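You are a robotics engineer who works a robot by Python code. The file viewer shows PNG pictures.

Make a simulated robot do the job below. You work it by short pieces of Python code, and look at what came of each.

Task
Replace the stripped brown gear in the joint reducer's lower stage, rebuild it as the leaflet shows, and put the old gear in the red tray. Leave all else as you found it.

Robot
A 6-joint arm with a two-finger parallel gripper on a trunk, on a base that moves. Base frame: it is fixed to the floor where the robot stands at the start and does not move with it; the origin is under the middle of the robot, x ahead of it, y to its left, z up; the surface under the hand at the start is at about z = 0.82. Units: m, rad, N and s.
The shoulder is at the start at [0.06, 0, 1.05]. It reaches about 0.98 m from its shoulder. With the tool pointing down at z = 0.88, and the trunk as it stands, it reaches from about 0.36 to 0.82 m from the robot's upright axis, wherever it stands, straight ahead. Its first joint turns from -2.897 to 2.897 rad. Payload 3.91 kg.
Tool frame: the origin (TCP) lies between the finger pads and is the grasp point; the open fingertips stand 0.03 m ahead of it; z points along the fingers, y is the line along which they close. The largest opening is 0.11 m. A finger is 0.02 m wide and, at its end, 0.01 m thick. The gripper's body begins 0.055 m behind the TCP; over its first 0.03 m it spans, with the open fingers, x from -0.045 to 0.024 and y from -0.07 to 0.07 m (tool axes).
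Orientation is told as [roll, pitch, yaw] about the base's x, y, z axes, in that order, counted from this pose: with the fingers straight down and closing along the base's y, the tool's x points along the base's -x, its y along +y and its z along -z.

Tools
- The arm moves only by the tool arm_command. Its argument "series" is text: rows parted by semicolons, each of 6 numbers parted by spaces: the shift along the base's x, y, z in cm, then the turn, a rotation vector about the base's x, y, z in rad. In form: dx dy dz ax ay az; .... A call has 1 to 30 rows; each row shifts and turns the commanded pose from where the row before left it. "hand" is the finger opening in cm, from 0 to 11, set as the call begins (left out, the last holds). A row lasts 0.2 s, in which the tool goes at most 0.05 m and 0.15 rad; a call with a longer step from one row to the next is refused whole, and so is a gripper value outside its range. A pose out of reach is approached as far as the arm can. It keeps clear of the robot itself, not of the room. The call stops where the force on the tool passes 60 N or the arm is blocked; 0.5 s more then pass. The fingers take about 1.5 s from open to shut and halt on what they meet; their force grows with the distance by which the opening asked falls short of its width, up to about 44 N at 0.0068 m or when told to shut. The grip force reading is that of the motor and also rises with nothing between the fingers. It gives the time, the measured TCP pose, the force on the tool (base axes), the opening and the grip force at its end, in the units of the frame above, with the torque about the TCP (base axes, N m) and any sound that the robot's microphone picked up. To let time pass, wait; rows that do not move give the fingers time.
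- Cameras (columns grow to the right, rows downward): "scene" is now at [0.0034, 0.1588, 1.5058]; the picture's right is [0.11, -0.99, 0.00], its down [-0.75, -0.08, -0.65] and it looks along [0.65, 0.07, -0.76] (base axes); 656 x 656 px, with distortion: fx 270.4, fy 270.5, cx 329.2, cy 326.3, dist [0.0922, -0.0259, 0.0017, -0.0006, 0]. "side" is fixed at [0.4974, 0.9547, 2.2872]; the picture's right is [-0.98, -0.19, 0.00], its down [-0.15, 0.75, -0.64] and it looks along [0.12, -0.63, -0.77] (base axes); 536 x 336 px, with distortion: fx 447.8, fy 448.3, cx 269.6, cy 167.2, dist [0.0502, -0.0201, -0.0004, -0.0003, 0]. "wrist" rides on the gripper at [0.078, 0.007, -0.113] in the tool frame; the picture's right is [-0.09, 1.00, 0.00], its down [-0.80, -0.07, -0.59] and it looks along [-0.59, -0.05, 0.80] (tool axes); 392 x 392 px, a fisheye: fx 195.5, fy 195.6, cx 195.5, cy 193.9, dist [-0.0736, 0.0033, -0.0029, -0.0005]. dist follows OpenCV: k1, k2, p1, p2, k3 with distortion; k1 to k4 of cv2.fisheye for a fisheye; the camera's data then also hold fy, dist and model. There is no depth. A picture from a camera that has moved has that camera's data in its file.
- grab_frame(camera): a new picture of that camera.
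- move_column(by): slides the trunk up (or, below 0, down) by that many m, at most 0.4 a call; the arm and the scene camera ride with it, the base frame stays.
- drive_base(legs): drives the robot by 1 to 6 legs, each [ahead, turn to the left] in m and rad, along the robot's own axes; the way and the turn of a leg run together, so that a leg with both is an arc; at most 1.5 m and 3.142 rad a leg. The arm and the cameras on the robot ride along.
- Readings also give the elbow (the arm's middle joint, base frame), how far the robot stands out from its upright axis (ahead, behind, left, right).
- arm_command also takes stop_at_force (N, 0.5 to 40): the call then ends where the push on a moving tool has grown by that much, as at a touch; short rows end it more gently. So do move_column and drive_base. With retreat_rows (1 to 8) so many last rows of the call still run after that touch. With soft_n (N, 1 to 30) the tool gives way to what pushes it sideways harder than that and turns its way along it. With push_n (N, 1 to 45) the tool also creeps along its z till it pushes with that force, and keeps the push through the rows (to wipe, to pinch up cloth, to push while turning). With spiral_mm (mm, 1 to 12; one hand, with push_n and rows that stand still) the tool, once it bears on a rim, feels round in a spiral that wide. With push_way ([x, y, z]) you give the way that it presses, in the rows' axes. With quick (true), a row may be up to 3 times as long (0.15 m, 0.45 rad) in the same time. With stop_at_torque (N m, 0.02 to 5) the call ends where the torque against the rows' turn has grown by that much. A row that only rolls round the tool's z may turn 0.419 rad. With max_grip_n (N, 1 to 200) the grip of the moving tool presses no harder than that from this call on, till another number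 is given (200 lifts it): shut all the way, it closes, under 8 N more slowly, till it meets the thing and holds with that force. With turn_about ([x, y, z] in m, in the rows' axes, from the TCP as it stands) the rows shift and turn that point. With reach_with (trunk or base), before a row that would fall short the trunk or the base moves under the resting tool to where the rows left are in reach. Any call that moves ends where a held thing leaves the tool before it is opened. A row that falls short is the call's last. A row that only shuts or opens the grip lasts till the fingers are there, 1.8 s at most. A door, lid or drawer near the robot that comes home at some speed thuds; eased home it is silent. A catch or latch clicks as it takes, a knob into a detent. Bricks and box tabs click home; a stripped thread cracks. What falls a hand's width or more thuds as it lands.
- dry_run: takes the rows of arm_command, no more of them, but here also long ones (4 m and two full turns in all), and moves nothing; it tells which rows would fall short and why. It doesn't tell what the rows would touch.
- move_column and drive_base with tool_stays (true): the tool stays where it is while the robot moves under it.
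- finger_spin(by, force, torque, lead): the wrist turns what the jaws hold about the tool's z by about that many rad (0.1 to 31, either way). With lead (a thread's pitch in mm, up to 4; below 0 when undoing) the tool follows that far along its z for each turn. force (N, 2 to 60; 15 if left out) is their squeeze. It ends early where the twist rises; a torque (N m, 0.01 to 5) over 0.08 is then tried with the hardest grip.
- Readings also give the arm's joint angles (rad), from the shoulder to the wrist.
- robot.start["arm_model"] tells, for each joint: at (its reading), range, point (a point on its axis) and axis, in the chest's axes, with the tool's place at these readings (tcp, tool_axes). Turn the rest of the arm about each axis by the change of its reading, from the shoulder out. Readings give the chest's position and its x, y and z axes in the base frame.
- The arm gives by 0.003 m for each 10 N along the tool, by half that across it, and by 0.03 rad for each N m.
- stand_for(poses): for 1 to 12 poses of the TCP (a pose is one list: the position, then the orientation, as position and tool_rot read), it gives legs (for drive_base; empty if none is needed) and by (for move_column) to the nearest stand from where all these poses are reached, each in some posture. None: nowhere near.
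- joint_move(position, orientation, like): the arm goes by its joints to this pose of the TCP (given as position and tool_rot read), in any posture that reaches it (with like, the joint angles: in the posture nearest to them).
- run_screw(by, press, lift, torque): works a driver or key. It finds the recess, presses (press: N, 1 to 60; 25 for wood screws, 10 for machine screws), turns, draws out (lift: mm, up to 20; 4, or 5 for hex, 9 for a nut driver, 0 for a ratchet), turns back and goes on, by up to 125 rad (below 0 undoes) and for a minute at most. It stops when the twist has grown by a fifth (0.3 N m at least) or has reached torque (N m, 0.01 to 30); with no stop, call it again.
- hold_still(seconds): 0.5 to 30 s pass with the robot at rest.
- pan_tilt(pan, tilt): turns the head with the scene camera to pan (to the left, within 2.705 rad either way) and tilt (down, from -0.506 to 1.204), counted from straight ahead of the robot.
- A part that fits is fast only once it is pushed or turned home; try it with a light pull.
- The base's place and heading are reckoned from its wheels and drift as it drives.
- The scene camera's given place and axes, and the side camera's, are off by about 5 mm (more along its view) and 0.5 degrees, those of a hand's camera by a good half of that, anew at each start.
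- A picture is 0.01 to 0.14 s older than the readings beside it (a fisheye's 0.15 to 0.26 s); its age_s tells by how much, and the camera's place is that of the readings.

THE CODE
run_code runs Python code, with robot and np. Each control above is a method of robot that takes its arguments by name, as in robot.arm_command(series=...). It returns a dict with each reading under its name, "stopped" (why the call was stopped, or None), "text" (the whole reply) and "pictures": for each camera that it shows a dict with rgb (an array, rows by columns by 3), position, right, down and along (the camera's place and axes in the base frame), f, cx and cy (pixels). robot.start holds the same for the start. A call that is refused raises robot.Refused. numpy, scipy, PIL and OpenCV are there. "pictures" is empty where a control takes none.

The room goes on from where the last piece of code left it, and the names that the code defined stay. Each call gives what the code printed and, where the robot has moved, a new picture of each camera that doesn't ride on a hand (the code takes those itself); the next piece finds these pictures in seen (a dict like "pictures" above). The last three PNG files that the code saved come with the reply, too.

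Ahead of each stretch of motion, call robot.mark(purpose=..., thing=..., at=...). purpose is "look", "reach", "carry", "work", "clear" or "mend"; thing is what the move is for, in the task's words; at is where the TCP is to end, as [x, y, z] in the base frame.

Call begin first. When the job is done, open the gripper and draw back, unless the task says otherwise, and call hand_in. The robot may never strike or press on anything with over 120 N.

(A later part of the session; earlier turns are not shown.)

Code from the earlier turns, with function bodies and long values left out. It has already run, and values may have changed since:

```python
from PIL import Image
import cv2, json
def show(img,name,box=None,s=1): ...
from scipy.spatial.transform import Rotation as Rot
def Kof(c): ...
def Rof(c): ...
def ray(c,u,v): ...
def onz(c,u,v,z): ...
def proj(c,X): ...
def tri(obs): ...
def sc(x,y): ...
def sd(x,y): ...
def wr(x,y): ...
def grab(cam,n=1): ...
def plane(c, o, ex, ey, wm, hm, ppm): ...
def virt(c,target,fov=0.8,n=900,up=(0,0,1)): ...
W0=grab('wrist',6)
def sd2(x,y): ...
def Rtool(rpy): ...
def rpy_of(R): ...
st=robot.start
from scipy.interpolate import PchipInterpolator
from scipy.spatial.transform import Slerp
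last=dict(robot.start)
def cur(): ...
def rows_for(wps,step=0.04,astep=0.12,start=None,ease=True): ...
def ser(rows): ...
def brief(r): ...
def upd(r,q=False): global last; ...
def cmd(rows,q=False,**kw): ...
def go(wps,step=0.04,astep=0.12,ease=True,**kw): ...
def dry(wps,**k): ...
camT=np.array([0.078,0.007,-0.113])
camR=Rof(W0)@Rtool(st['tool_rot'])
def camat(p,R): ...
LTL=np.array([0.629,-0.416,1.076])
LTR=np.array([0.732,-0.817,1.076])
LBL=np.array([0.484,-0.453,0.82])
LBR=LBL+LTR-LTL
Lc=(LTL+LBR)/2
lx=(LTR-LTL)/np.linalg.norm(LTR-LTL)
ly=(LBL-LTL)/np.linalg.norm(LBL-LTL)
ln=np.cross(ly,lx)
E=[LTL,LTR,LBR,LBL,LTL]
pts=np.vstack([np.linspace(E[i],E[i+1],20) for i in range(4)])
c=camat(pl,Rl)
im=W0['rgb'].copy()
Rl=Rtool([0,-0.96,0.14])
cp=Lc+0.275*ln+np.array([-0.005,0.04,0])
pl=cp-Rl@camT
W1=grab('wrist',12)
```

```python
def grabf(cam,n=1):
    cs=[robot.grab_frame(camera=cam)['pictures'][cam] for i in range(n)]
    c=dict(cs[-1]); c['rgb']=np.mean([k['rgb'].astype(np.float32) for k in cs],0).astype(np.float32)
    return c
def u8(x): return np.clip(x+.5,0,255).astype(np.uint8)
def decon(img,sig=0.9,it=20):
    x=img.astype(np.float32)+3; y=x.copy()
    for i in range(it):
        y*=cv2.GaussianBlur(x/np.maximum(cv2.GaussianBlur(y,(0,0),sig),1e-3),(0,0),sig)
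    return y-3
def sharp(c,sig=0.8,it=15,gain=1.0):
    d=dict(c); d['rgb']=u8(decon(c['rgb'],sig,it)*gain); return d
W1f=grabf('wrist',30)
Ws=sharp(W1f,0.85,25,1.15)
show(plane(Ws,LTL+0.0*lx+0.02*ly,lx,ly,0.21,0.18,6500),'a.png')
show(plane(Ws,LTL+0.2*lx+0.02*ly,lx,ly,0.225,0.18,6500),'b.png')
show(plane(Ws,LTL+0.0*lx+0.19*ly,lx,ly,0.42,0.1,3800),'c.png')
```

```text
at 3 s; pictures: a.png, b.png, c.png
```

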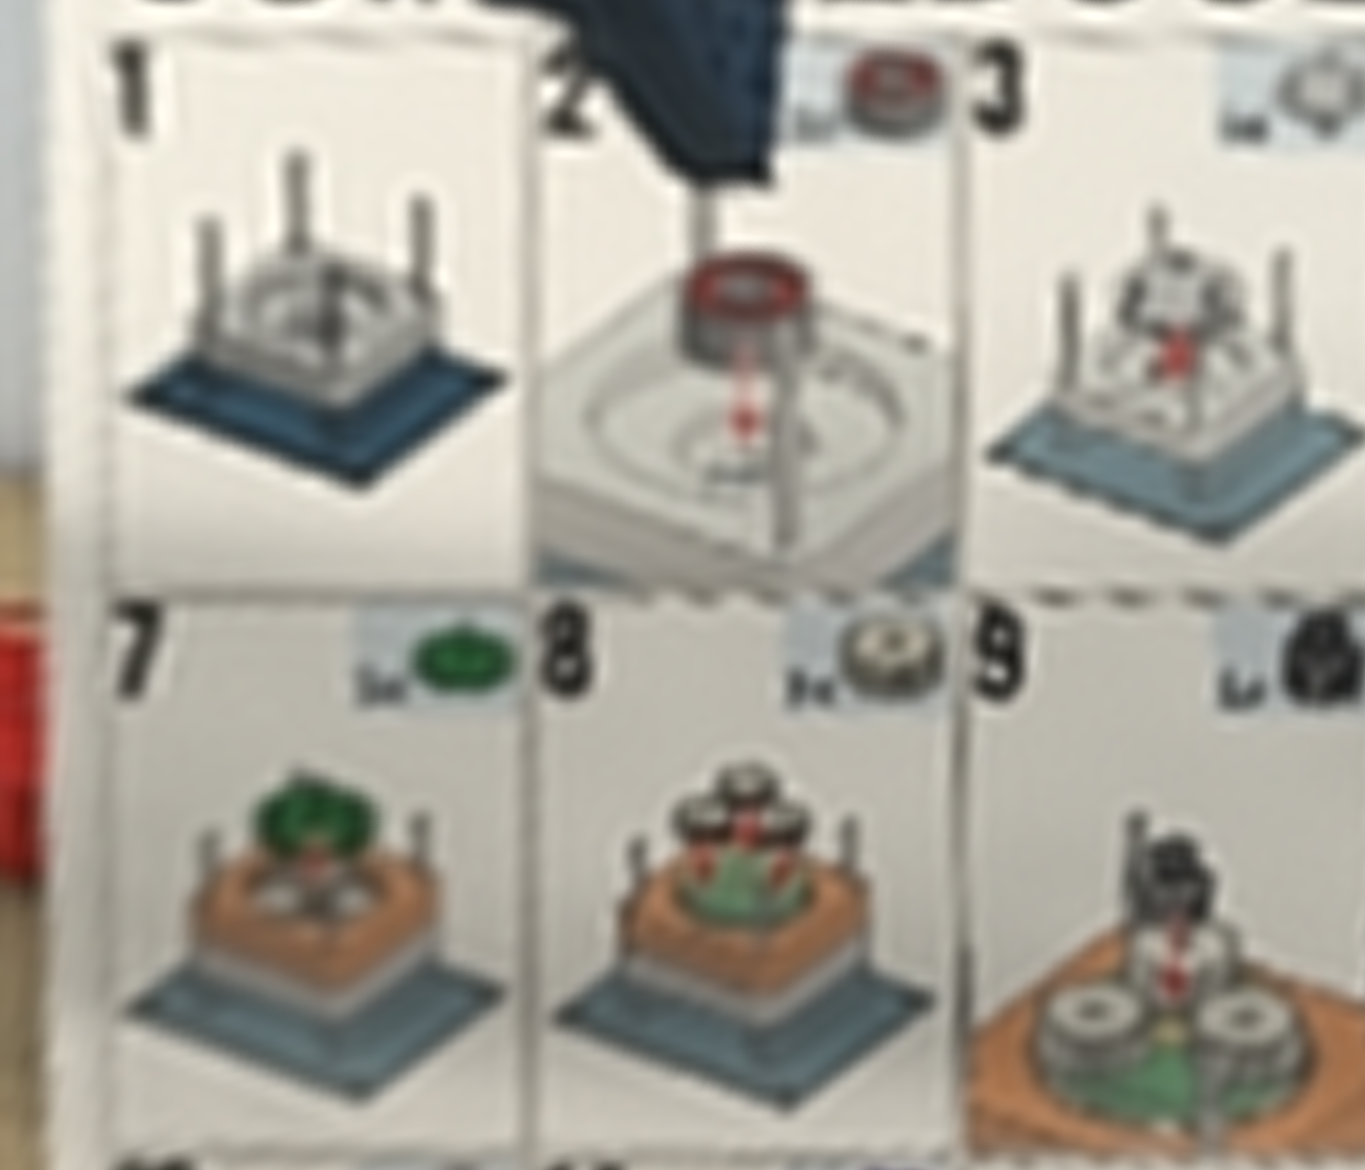

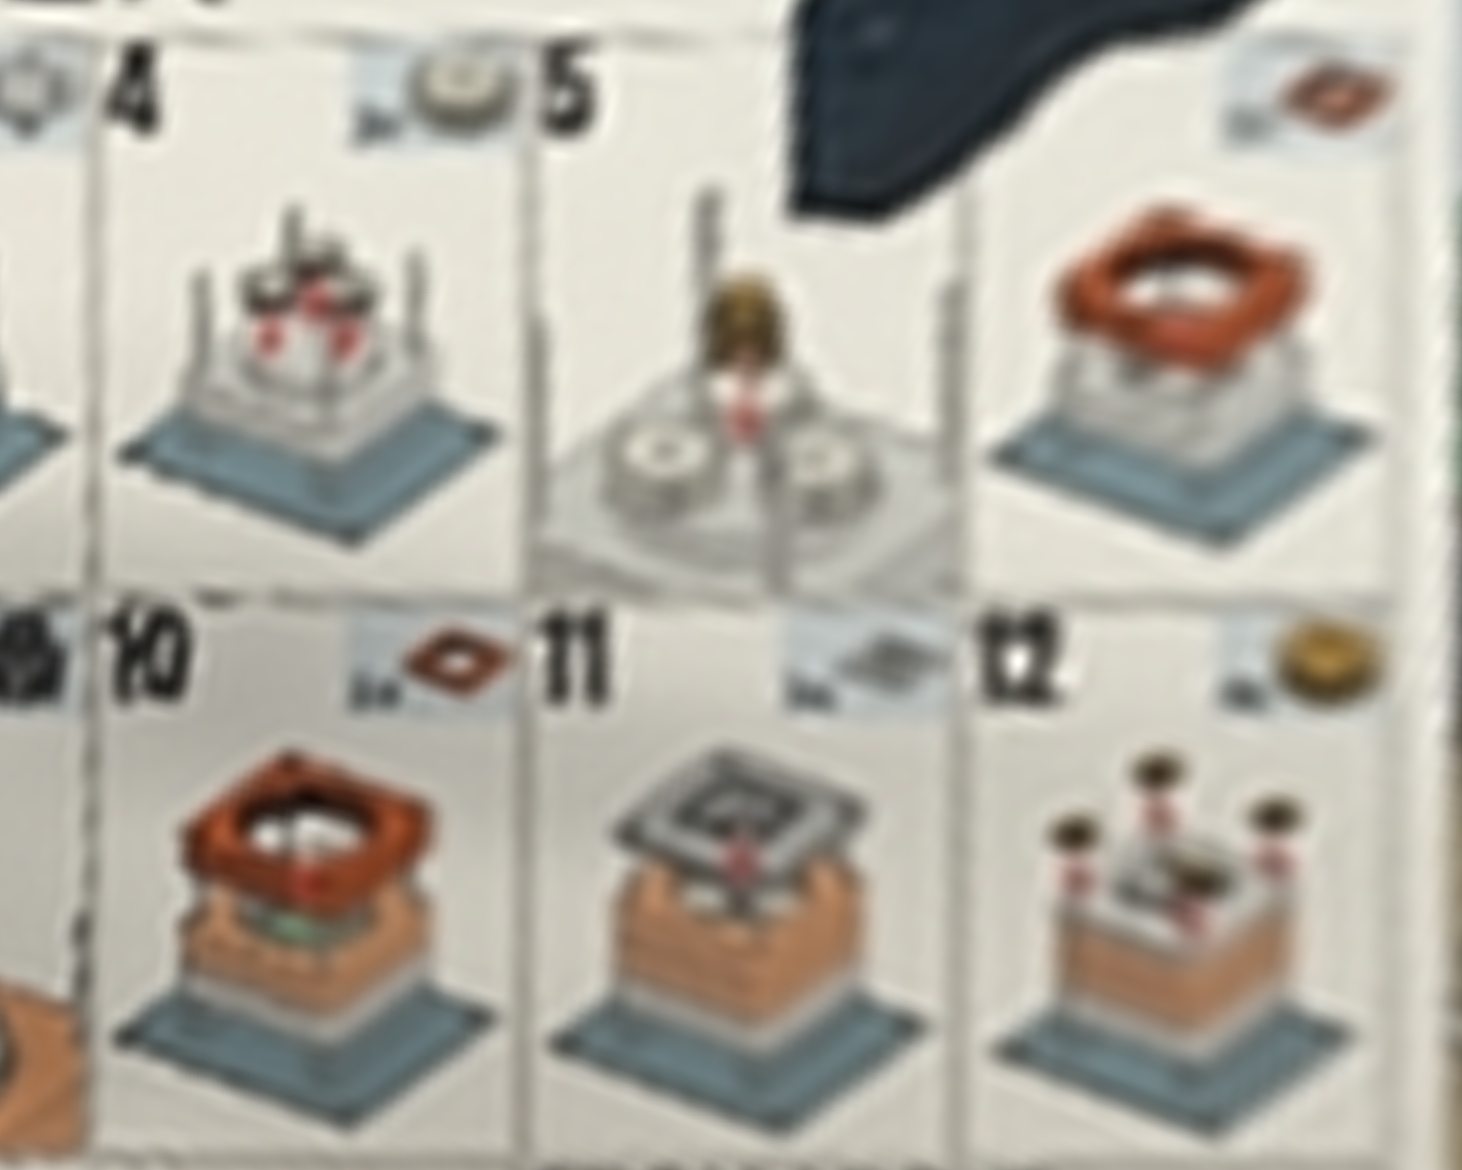

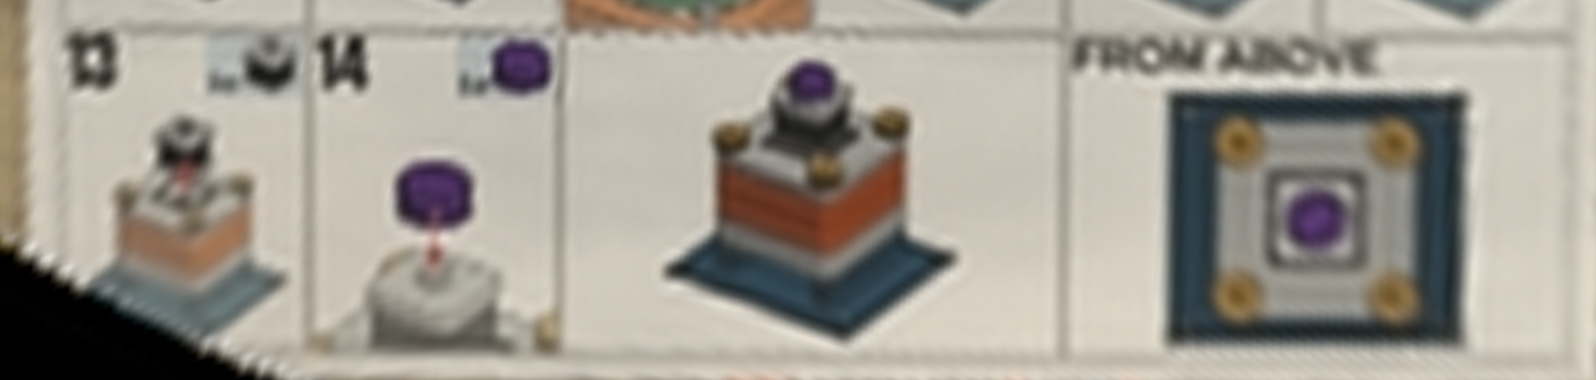

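```python
S1=grabf('scene',20); D1=grabf('side',20)
Ss=sharp(S1,0.7,12,1.2); Ds=sharp(D1,0.7,12,1.4)
show(Ss['rgb'],'a.png',(290,255,410,370),10)
show(Ds['rgb'],'b.png',(180,180,340,310),8)
show(plane(Ss,(1.1,0.9,0.82),(0,-1,0),(-1,0,0),1.5,1.1,900),'c.png')
print(robot.stand_for(poses=[[0.915,0.15,0.85,0,0,0.14],[0.915,0.15,0.93,0,0,0.14],[0.527,0.224,0.9,0,0,0.14],[0.527,0.224,1.06,0,0,0.14],[0.74,-0.18,0.88,0,0,0]])['text'])
```

```text
legs: [[0.0, 0.244], [0.3092, 0.0], [0.0, -0.244]]
by: -0.2
at 3 s; pictures: scene, side, a.png, b.png, c.png
```

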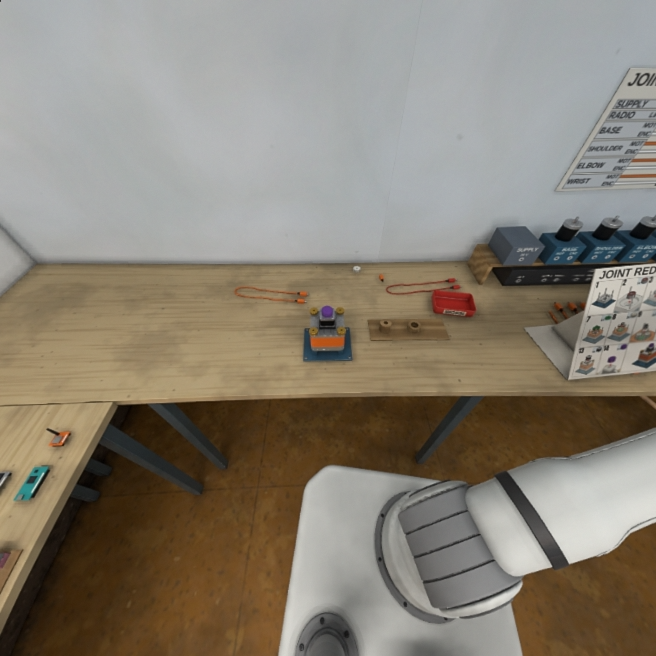

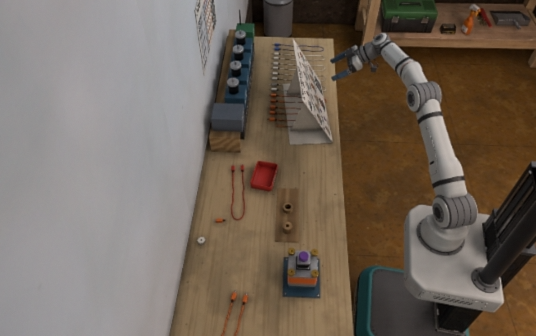

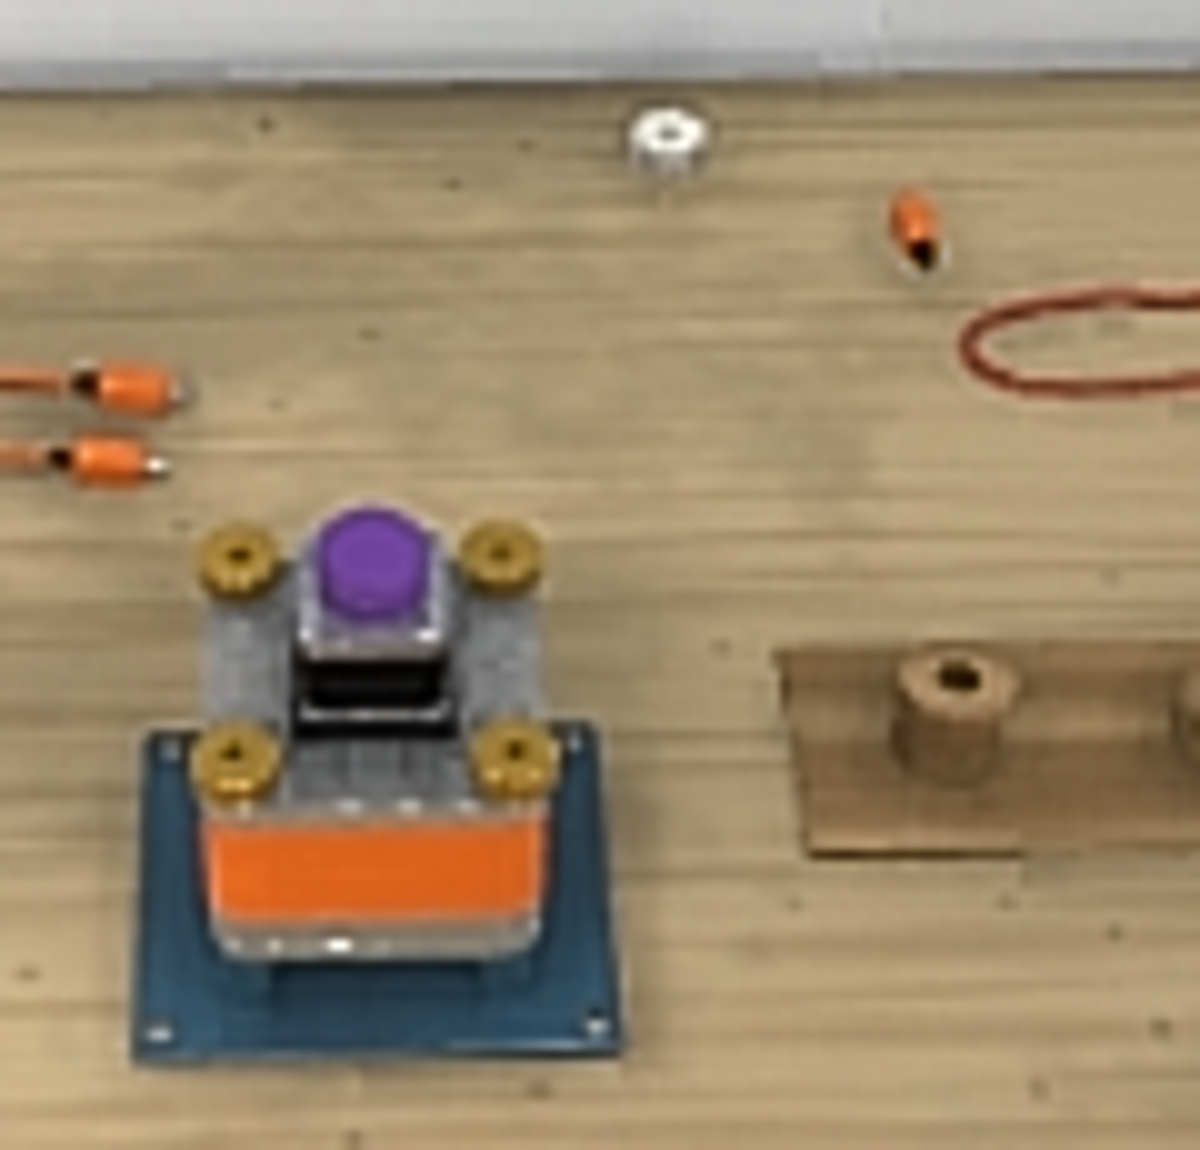

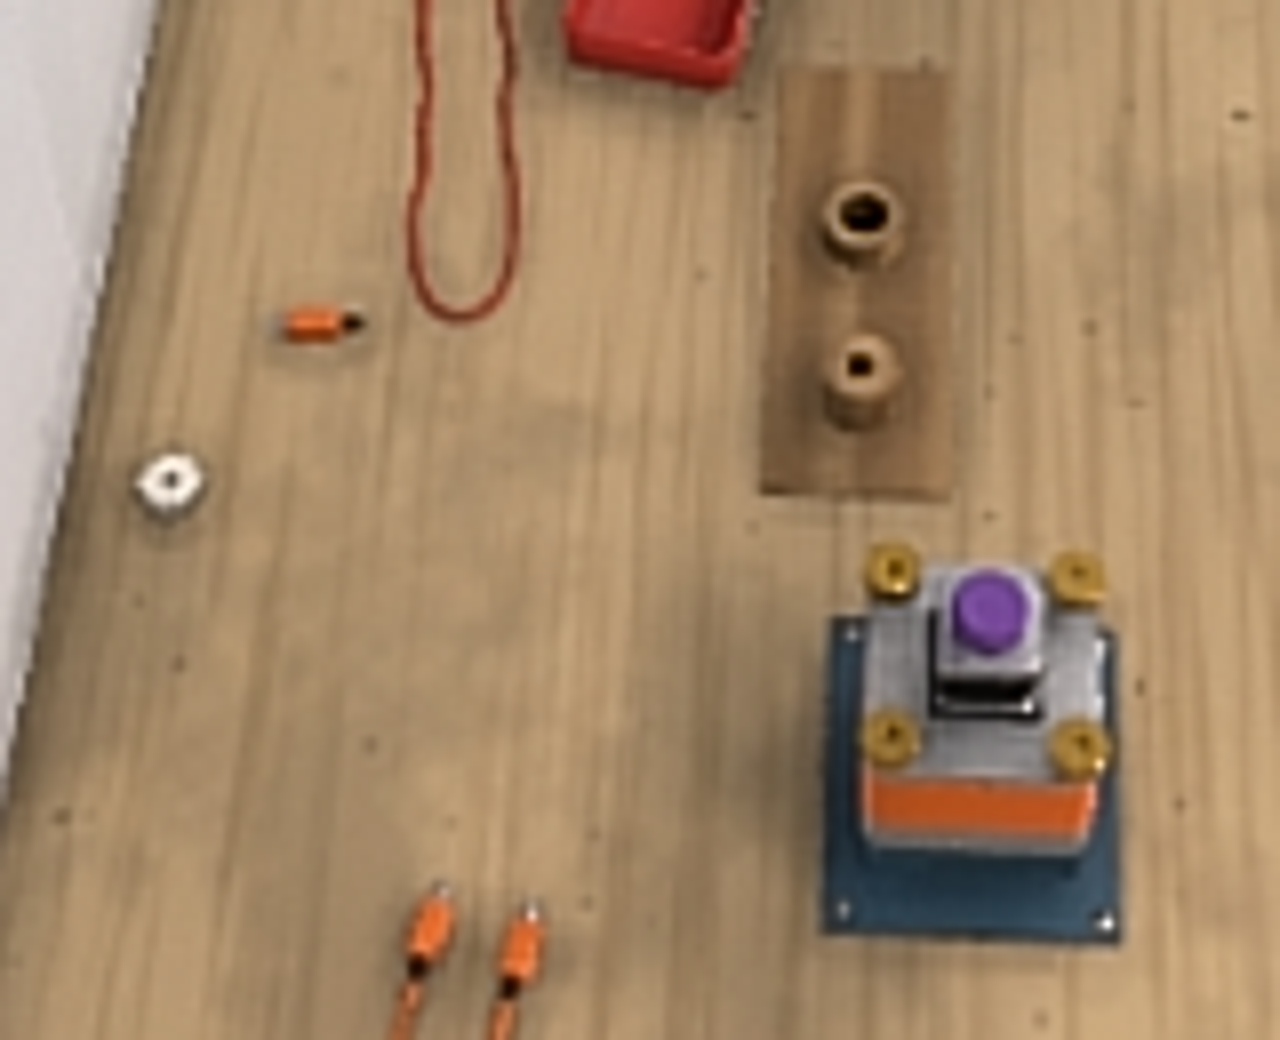

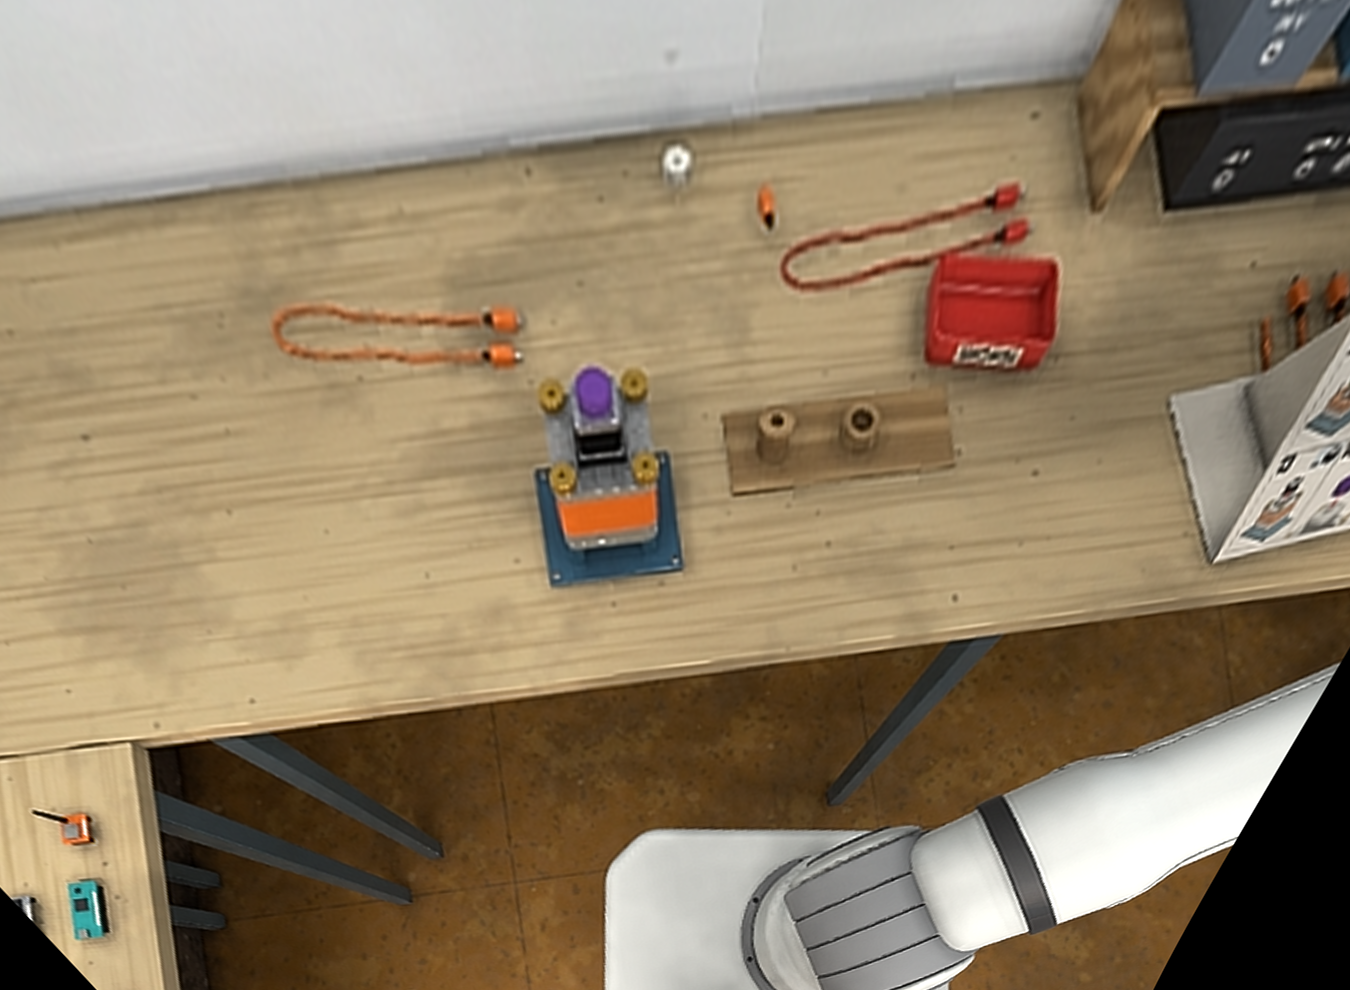

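```python
def drylong(wps):
    p,R=cur(); rows=[]
    for q,Q in wps:
        rows.append(np.r_[(np.array(q)-p)*100,Rot.from_matrix(Q@R.T).as_rotvec()]); p=np.array(q); R=Q
    print(robot.dry_run(series=ser(rows))['text'])
for t in (0.4,0.45,0.5,0.55,0.6):
    Q=Rtool([0,-t,0.14]); tip=np.array([0.917,0.15,0.822]); p=tip-0.03*Q[:,2]
    print(t,p); drylong([((0.5,-0.2,1.08),Rtool([0,0,0.14])),((0.6,0.1,1.05),Rtool([0,0,0.14])),(p+[0,0,0.04],Q),(p,Q)])
def s1(x,y): return (S1,290+x/10-.5,255+y/10-.5)
def d1(x,y): return (D1,180+x/8-.5,180+y/8-.5)
for n,a,b in [('spare',(668,132),(171,479)),('FL',(234,752),(1080,741)),('FR',(516,750),(1078,572)),('BL',(238,555),(891,736)),('BR',(501,553),(894,569)),('knob',(374,552),(990,603)),('post1',(957,678),(860,366)),('scrFL',(158,1032),(1105,921)),('scrBL',(170,751),(843,909)),('scrBR',(575,741),(852,634))]:
    print(n,tri([s1(*a),d1(*b)]))
print(onz(*s1(668,82),0.815),onz(*d1(75,480),0.815))
```

```text
0.4 [0.9054 0.1484 0.8496]
would fall short: row 3 (row 3: the arm is stretched; short by 0.004 m and 0.0 rad; no clear posture reaches the last pose from here; it does with the base 0.1 m ahead and 0.0 to the left; it does with the tool turned by [0.07, -0.524, 0.0] rad about the base axes; with reach_with the robot looks for a place from which the rows are in reach)
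0.45 [0.9041 0.1482 0.849 ]
every row is in reach
0.5 [0.9028 0.148  0.8483]
every row is in reach
0.55 [0.9015 0.1478 0.8476]
every row is in reach
0.6 [0.9002 0.1476 0.8468]
every row is in reach
spare (array([0.916 , 0.1495, 0.8237]), [array([-0.2,  0.3]), array([-0.1, -0.4])])
FL (array([0.4819, 0.2572, 0.9298]), [array([0., 0.]), array([-0., -0.])])
FR (array([0.4925, 0.1791, 0.9284]), [array([0.1, 0. ]), array([-0.,  0.])])
BL (array([0.559 , 0.2683, 0.9278]), [array([-0.1,  0.2]), array([-0.1, -0.2])])
BR (array([0.5702, 0.1905, 0.926 ]), [array([-0.1,  0.2]), array([-0.1, -0.2])])
knob (array([0.5263, 0.2228, 0.968 ]), [array([0.1, 0. ]), array([-0., -0.])])
post1 (array([0.6074, 0.0427, 0.8466]), [array([-0.1,  0.2]), array([-0.1, -0.2])])
scrFL (array([0.4597, 0.2822, 0.8208]), [array([0. , 0.1]), array([-0. , -0.1])])
scrBL (array([0.5712, 0.2976, 0.8195]), [array([-0.1,  0.1]), array([-0.1, -0.1])])
scrBR (array([0.5901, 0.1653, 0.8181]), [array([-0.4,  0.4]), array([-0.2, -0.5])])
[0.9636 0.1501 0.815 ] [0.9616 0.1552 0.815 ]
at 3 s; pictures: scene, side
```

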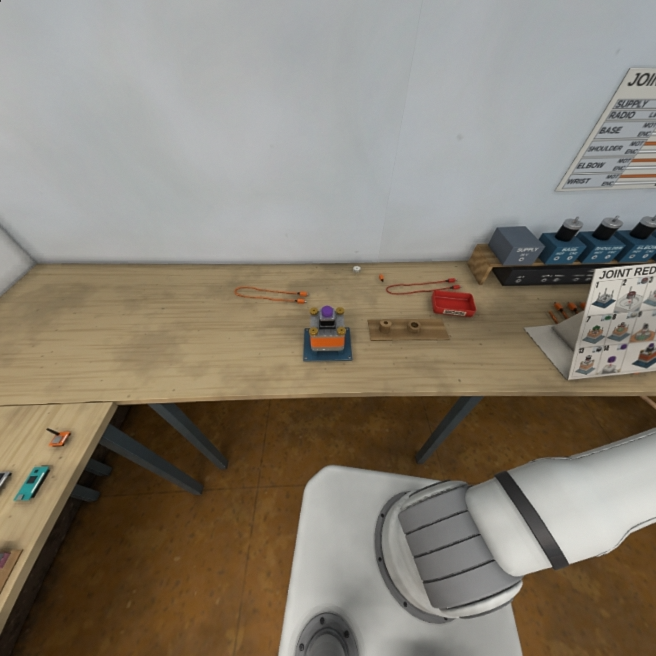

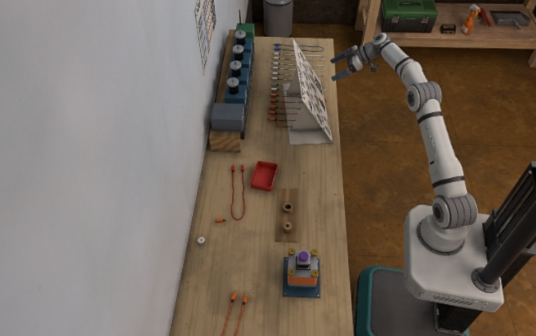

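```python
p,R=cur()
print(R.T@(W1['position']-p), Rof(W1)@R)
YAW=0.139
Rd=Rtool([0,0,YAW])
robot.mark(purpose='reach',thing='motor of the joint reducer',at=[0.526,0.224,0.94])
r=go([((0.47,-0.38,1.08),Rtool([0,-0.5,YAW])),((0.49,-0.05,1.07),Rtool([0,-0.1,YAW])),((0.526,0.224,1.04),Rd)],hand=7.5)
views={}
def snap(name,n=12):
    c=grabf('wrist',n); c['tcp'],c['R']=cur(); c['gap']=last['finger_gap']; views[name]=c; return c
c=snap('m1')
p,R=cur(); print(R.T@(c['position']-p), Rof(c)@R)
show(sharp(c,0.8,12,1.1)['rgb'],'a.png',(76,20,316,230),5)
```

```text
[ 0.0786  0.0077 -0.1139] [[-0.0886  0.9961  0.0023]
 [-0.8014 -0.0697 -0.594 ]
 [-0.5917 -0.0544  0.8044]]
{'time_s': 8.4, 'position': [0.5261, 0.2236, 1.0413], 'tool_rot': [-0.009, -0.006, 0.141], 'ft_force': [-0.7, -0.1, -0.4], 'wrist_torque': [0.01, -0.01, 0.04], 'finger_gap': 0.0748, 'finger_force': 0.1, 'stopped': None}
    joint angles: [-0.454, 0.374, 0.0, 1.752, -0.012, 1.012, 0.318] | joints allow a turn about the tool's z of: [2.618, -3.316]
[ 0.0794  0.0079 -0.1141] [[-0.0882  0.9961  0.0006]
 [-0.8006 -0.0705 -0.595 ]
 [-0.5927 -0.0529  0.8037]]
at 8 s; pictures: scene, side, a.png
```

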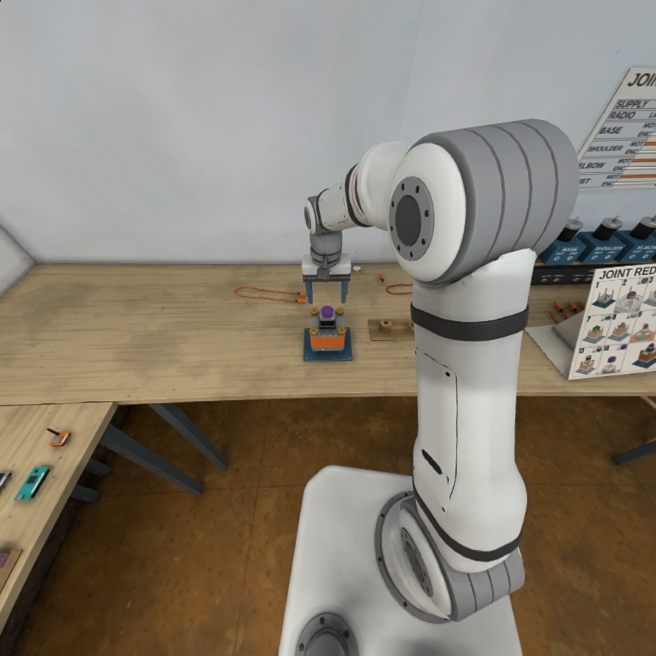

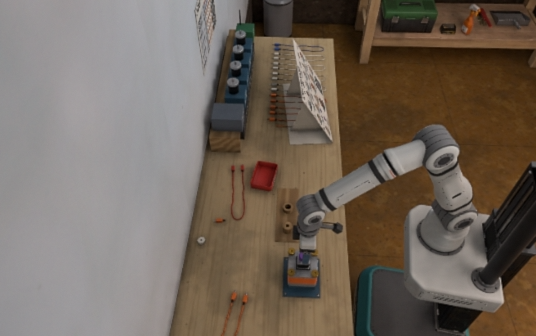

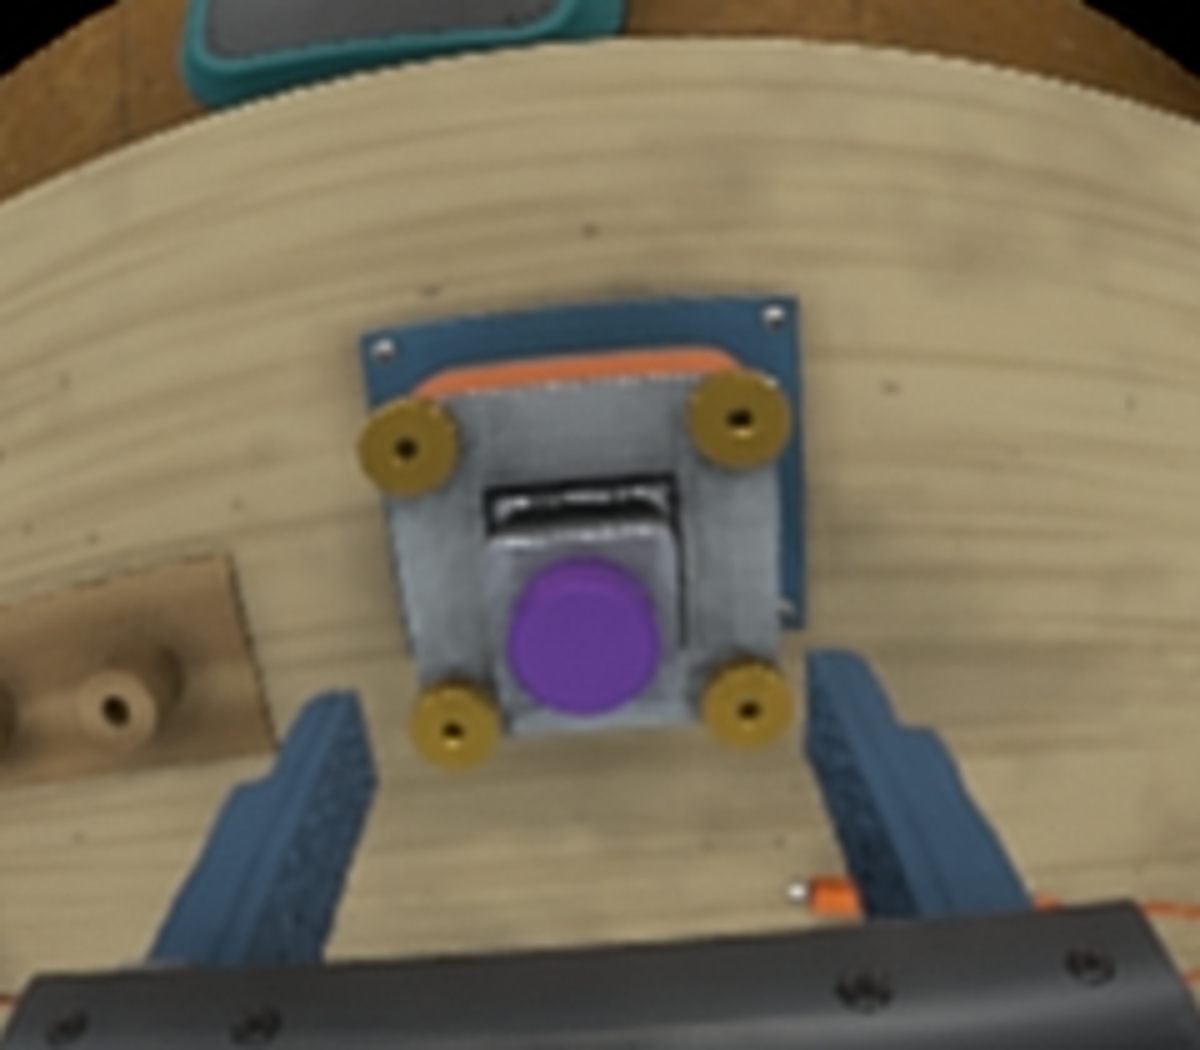

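```python
from PIL import ImageDraw
def overlay(c,box,s,polys=(),name='a.png',sh=True,gain=1.1,marks=()):
    img=sharp(c,0.8,12,gain)['rgb'] if sh else u8(c['rgb']*gain)
    im=Image.fromarray(img).crop(box); im=im.resize((int(im.width*s),int(im.height*s)),Image.BICUBIC)
    d=ImageDraw.Draw(im)
    for pl_,col in polys:
        q=(proj(c,np.array(pl_))-np.array(box[:2])+.5)*s
        d.line([tuple(x) for x in q],fill=col,width=1)
    for X,col in marks:
        q=(proj(c,np.array(X))-np.array(box[:2])+.5)*s
        d.line([(q[0]-5,q[1]),(q[0]+5,q[1])],fill=col); d.line([(q[0],q[1]-5),(q[0],q[1]+5)],fill=col)
    im.save(name)
def dens(ps,n=8): 
    ps=np.array(ps,float); return np.vstack([np.linspace(ps[i],ps[i+1],n) for i in range(len(ps)-1)])
def fingers(c,gap=None):
    g=(gap if gap is not None else c['gap'])/2; out=[]
    for sg in (1,-1):
        a=[(0.01,sg*g,-0.03),(0.01,sg*g,0.03),(-0.01,sg*g,0.03),(-0.01,sg*g,-0.03)]
        b=[(0.01,sg*g,0.03),(0.01,sg*(g+0.01),0.03),(0.01,sg*(g+0.01),0.01)]
        for k in (a,b): out.append((c['tcp']+dens(k)@c['R'].T,'red'))
    return out
overlay(c,(100,130,300,220),7,fingers(c),'a.png',gain=1.8)
W0f=dict(W0); W0f['rgb']=W0['rgb'].astype(np.float32); W0f['tcp']=np.array(st['position']); W0f['R']=Rtool(st['tool_rot']); W0f['gap']=0.11
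overlay(W0f,(80,130,320,225),6,fingers(W0f),'b.png',gain=1.8)
def px(c,box,s,x,y): return (c,box[0]+x/s-.5,box[1]+y/s-.5)
B=(76,20)
N={'FR':(407,448),'FL':(740,418),'BR':(454,727),'BL':(748,707)}
for z in (0.926,0.93,0.934):
    q={k:onz(*px(c,B,5,*v),z) for k,v in N.items()}
    print(z,q,np.mean(list(q.values()),0),np.linalg.norm(q['FR']-q['FL']),np.linalg.norm(q['BR']-q['BL']),np.linalg.norm(q['FR']-q['BR']),np.linalg.norm(q['FL']-q['BL']))
```

```text
0.926 {'FR': array([0.4939, 0.1756, 0.926 ]), 'FL': array([0.4827, 0.2539, 0.926 ]), 'BR': array([0.5711, 0.1865, 0.926 ]), 'BL': array([0.5605, 0.2644, 0.926 ])} [0.527  0.2201 0.926 ] 0.07908559690567567 0.07854964281230303 0.07798641138296486 0.07849185720396601
0.93 {'FR': array([0.493 , 0.1764, 0.93  ]), 'FL': array([0.4821, 0.2533, 0.93  ]), 'BR': array([0.5689, 0.1871, 0.93  ]), 'BL': array([0.5585, 0.2636, 0.93  ])} [0.5256 0.2201 0.93  ] 0.07770298157515683 0.0771763973085914 0.07662301258256339 0.0771196219381625
0.934 {'FR': array([0.4922, 0.1772, 0.934 ]), 'FL': array([0.4814, 0.2528, 0.934 ]), 'BR': array([0.5667, 0.1877, 0.934 ]), 'BL': array([0.5565, 0.2629, 0.934 ])} [0.5242 0.2201 0.934 ] 0.07632036624463806 0.07580315180487984 0.07525961378216192 0.07574738667235884
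at 8 s; pictures: a.png, b.png
```

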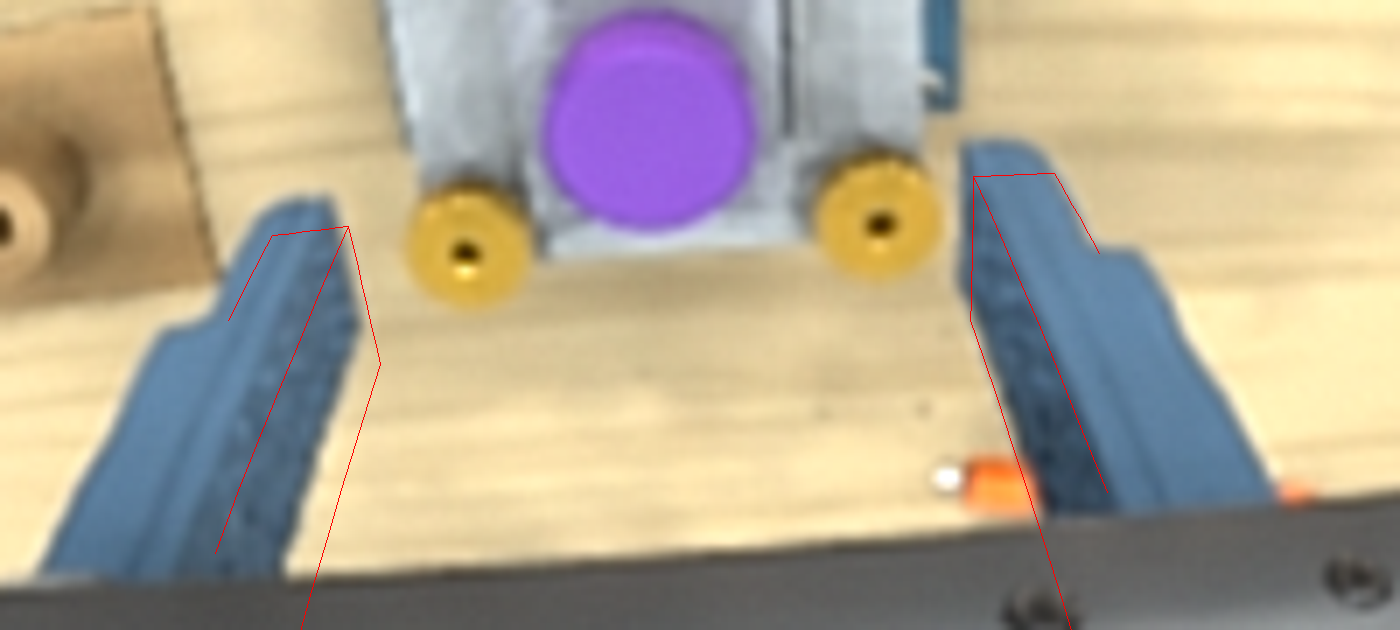

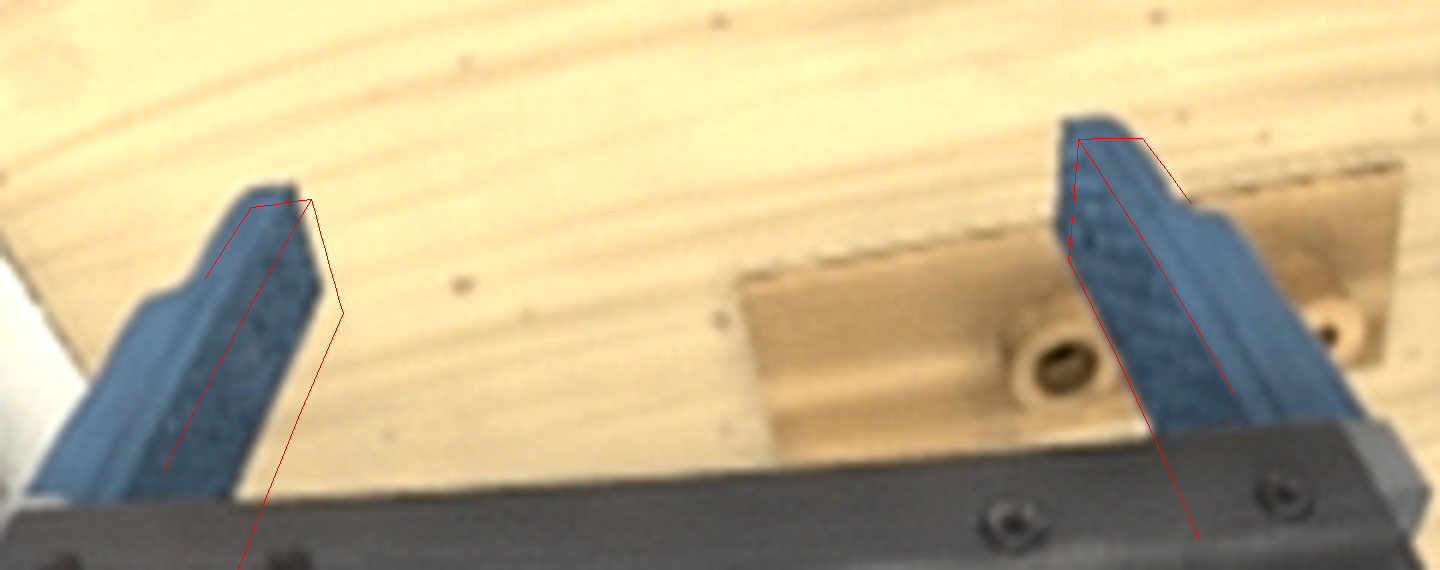

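```python
from scipy.optimize import least_squares
views['W0']=W0f
W1f['tcp']=np.array([0.5107,-0.6432,1.086]); W1f['R']=Rtool([0.008,-0.955,0.135]); W1f['gap']=0.11; views['W1']=W1f
def orth(M):
    U,_,Vt=np.linalg.svd(M); return U@Vt
def est_mount():
    global camT,camR
    camR=orth(np.mean([Rof(v)@v['R'] for v in views.values()],0))
    camT=np.mean([(orth(Rof(v)).T@camR).T@(v['position']-v['tcp']) for v in views.values()],0)
est_mount(); print(camT)
def toolpose(v):
    R=orth(Rof(v)).T@camR; return v['position']-R@camT, R
def corr(c,d):
    M=orth(Rof(c)); e=dict(c); e['position']=c['position']+M.T@d[:3]
    M2=Rot.from_rotvec(d[3:]).as_matrix().T@M; e['right'],e['down'],e['along']=M2; return e
overlay(W0f,(180,80,392,230),6,name='a.png',gain=1.3)
overlay(views['m1'],(20,30,360,230),4,name='b.png',gain=1.3)
```

```text
[ 0.0789  0.0076 -0.1144]
at 8 s; pictures: a.png, b.png
```

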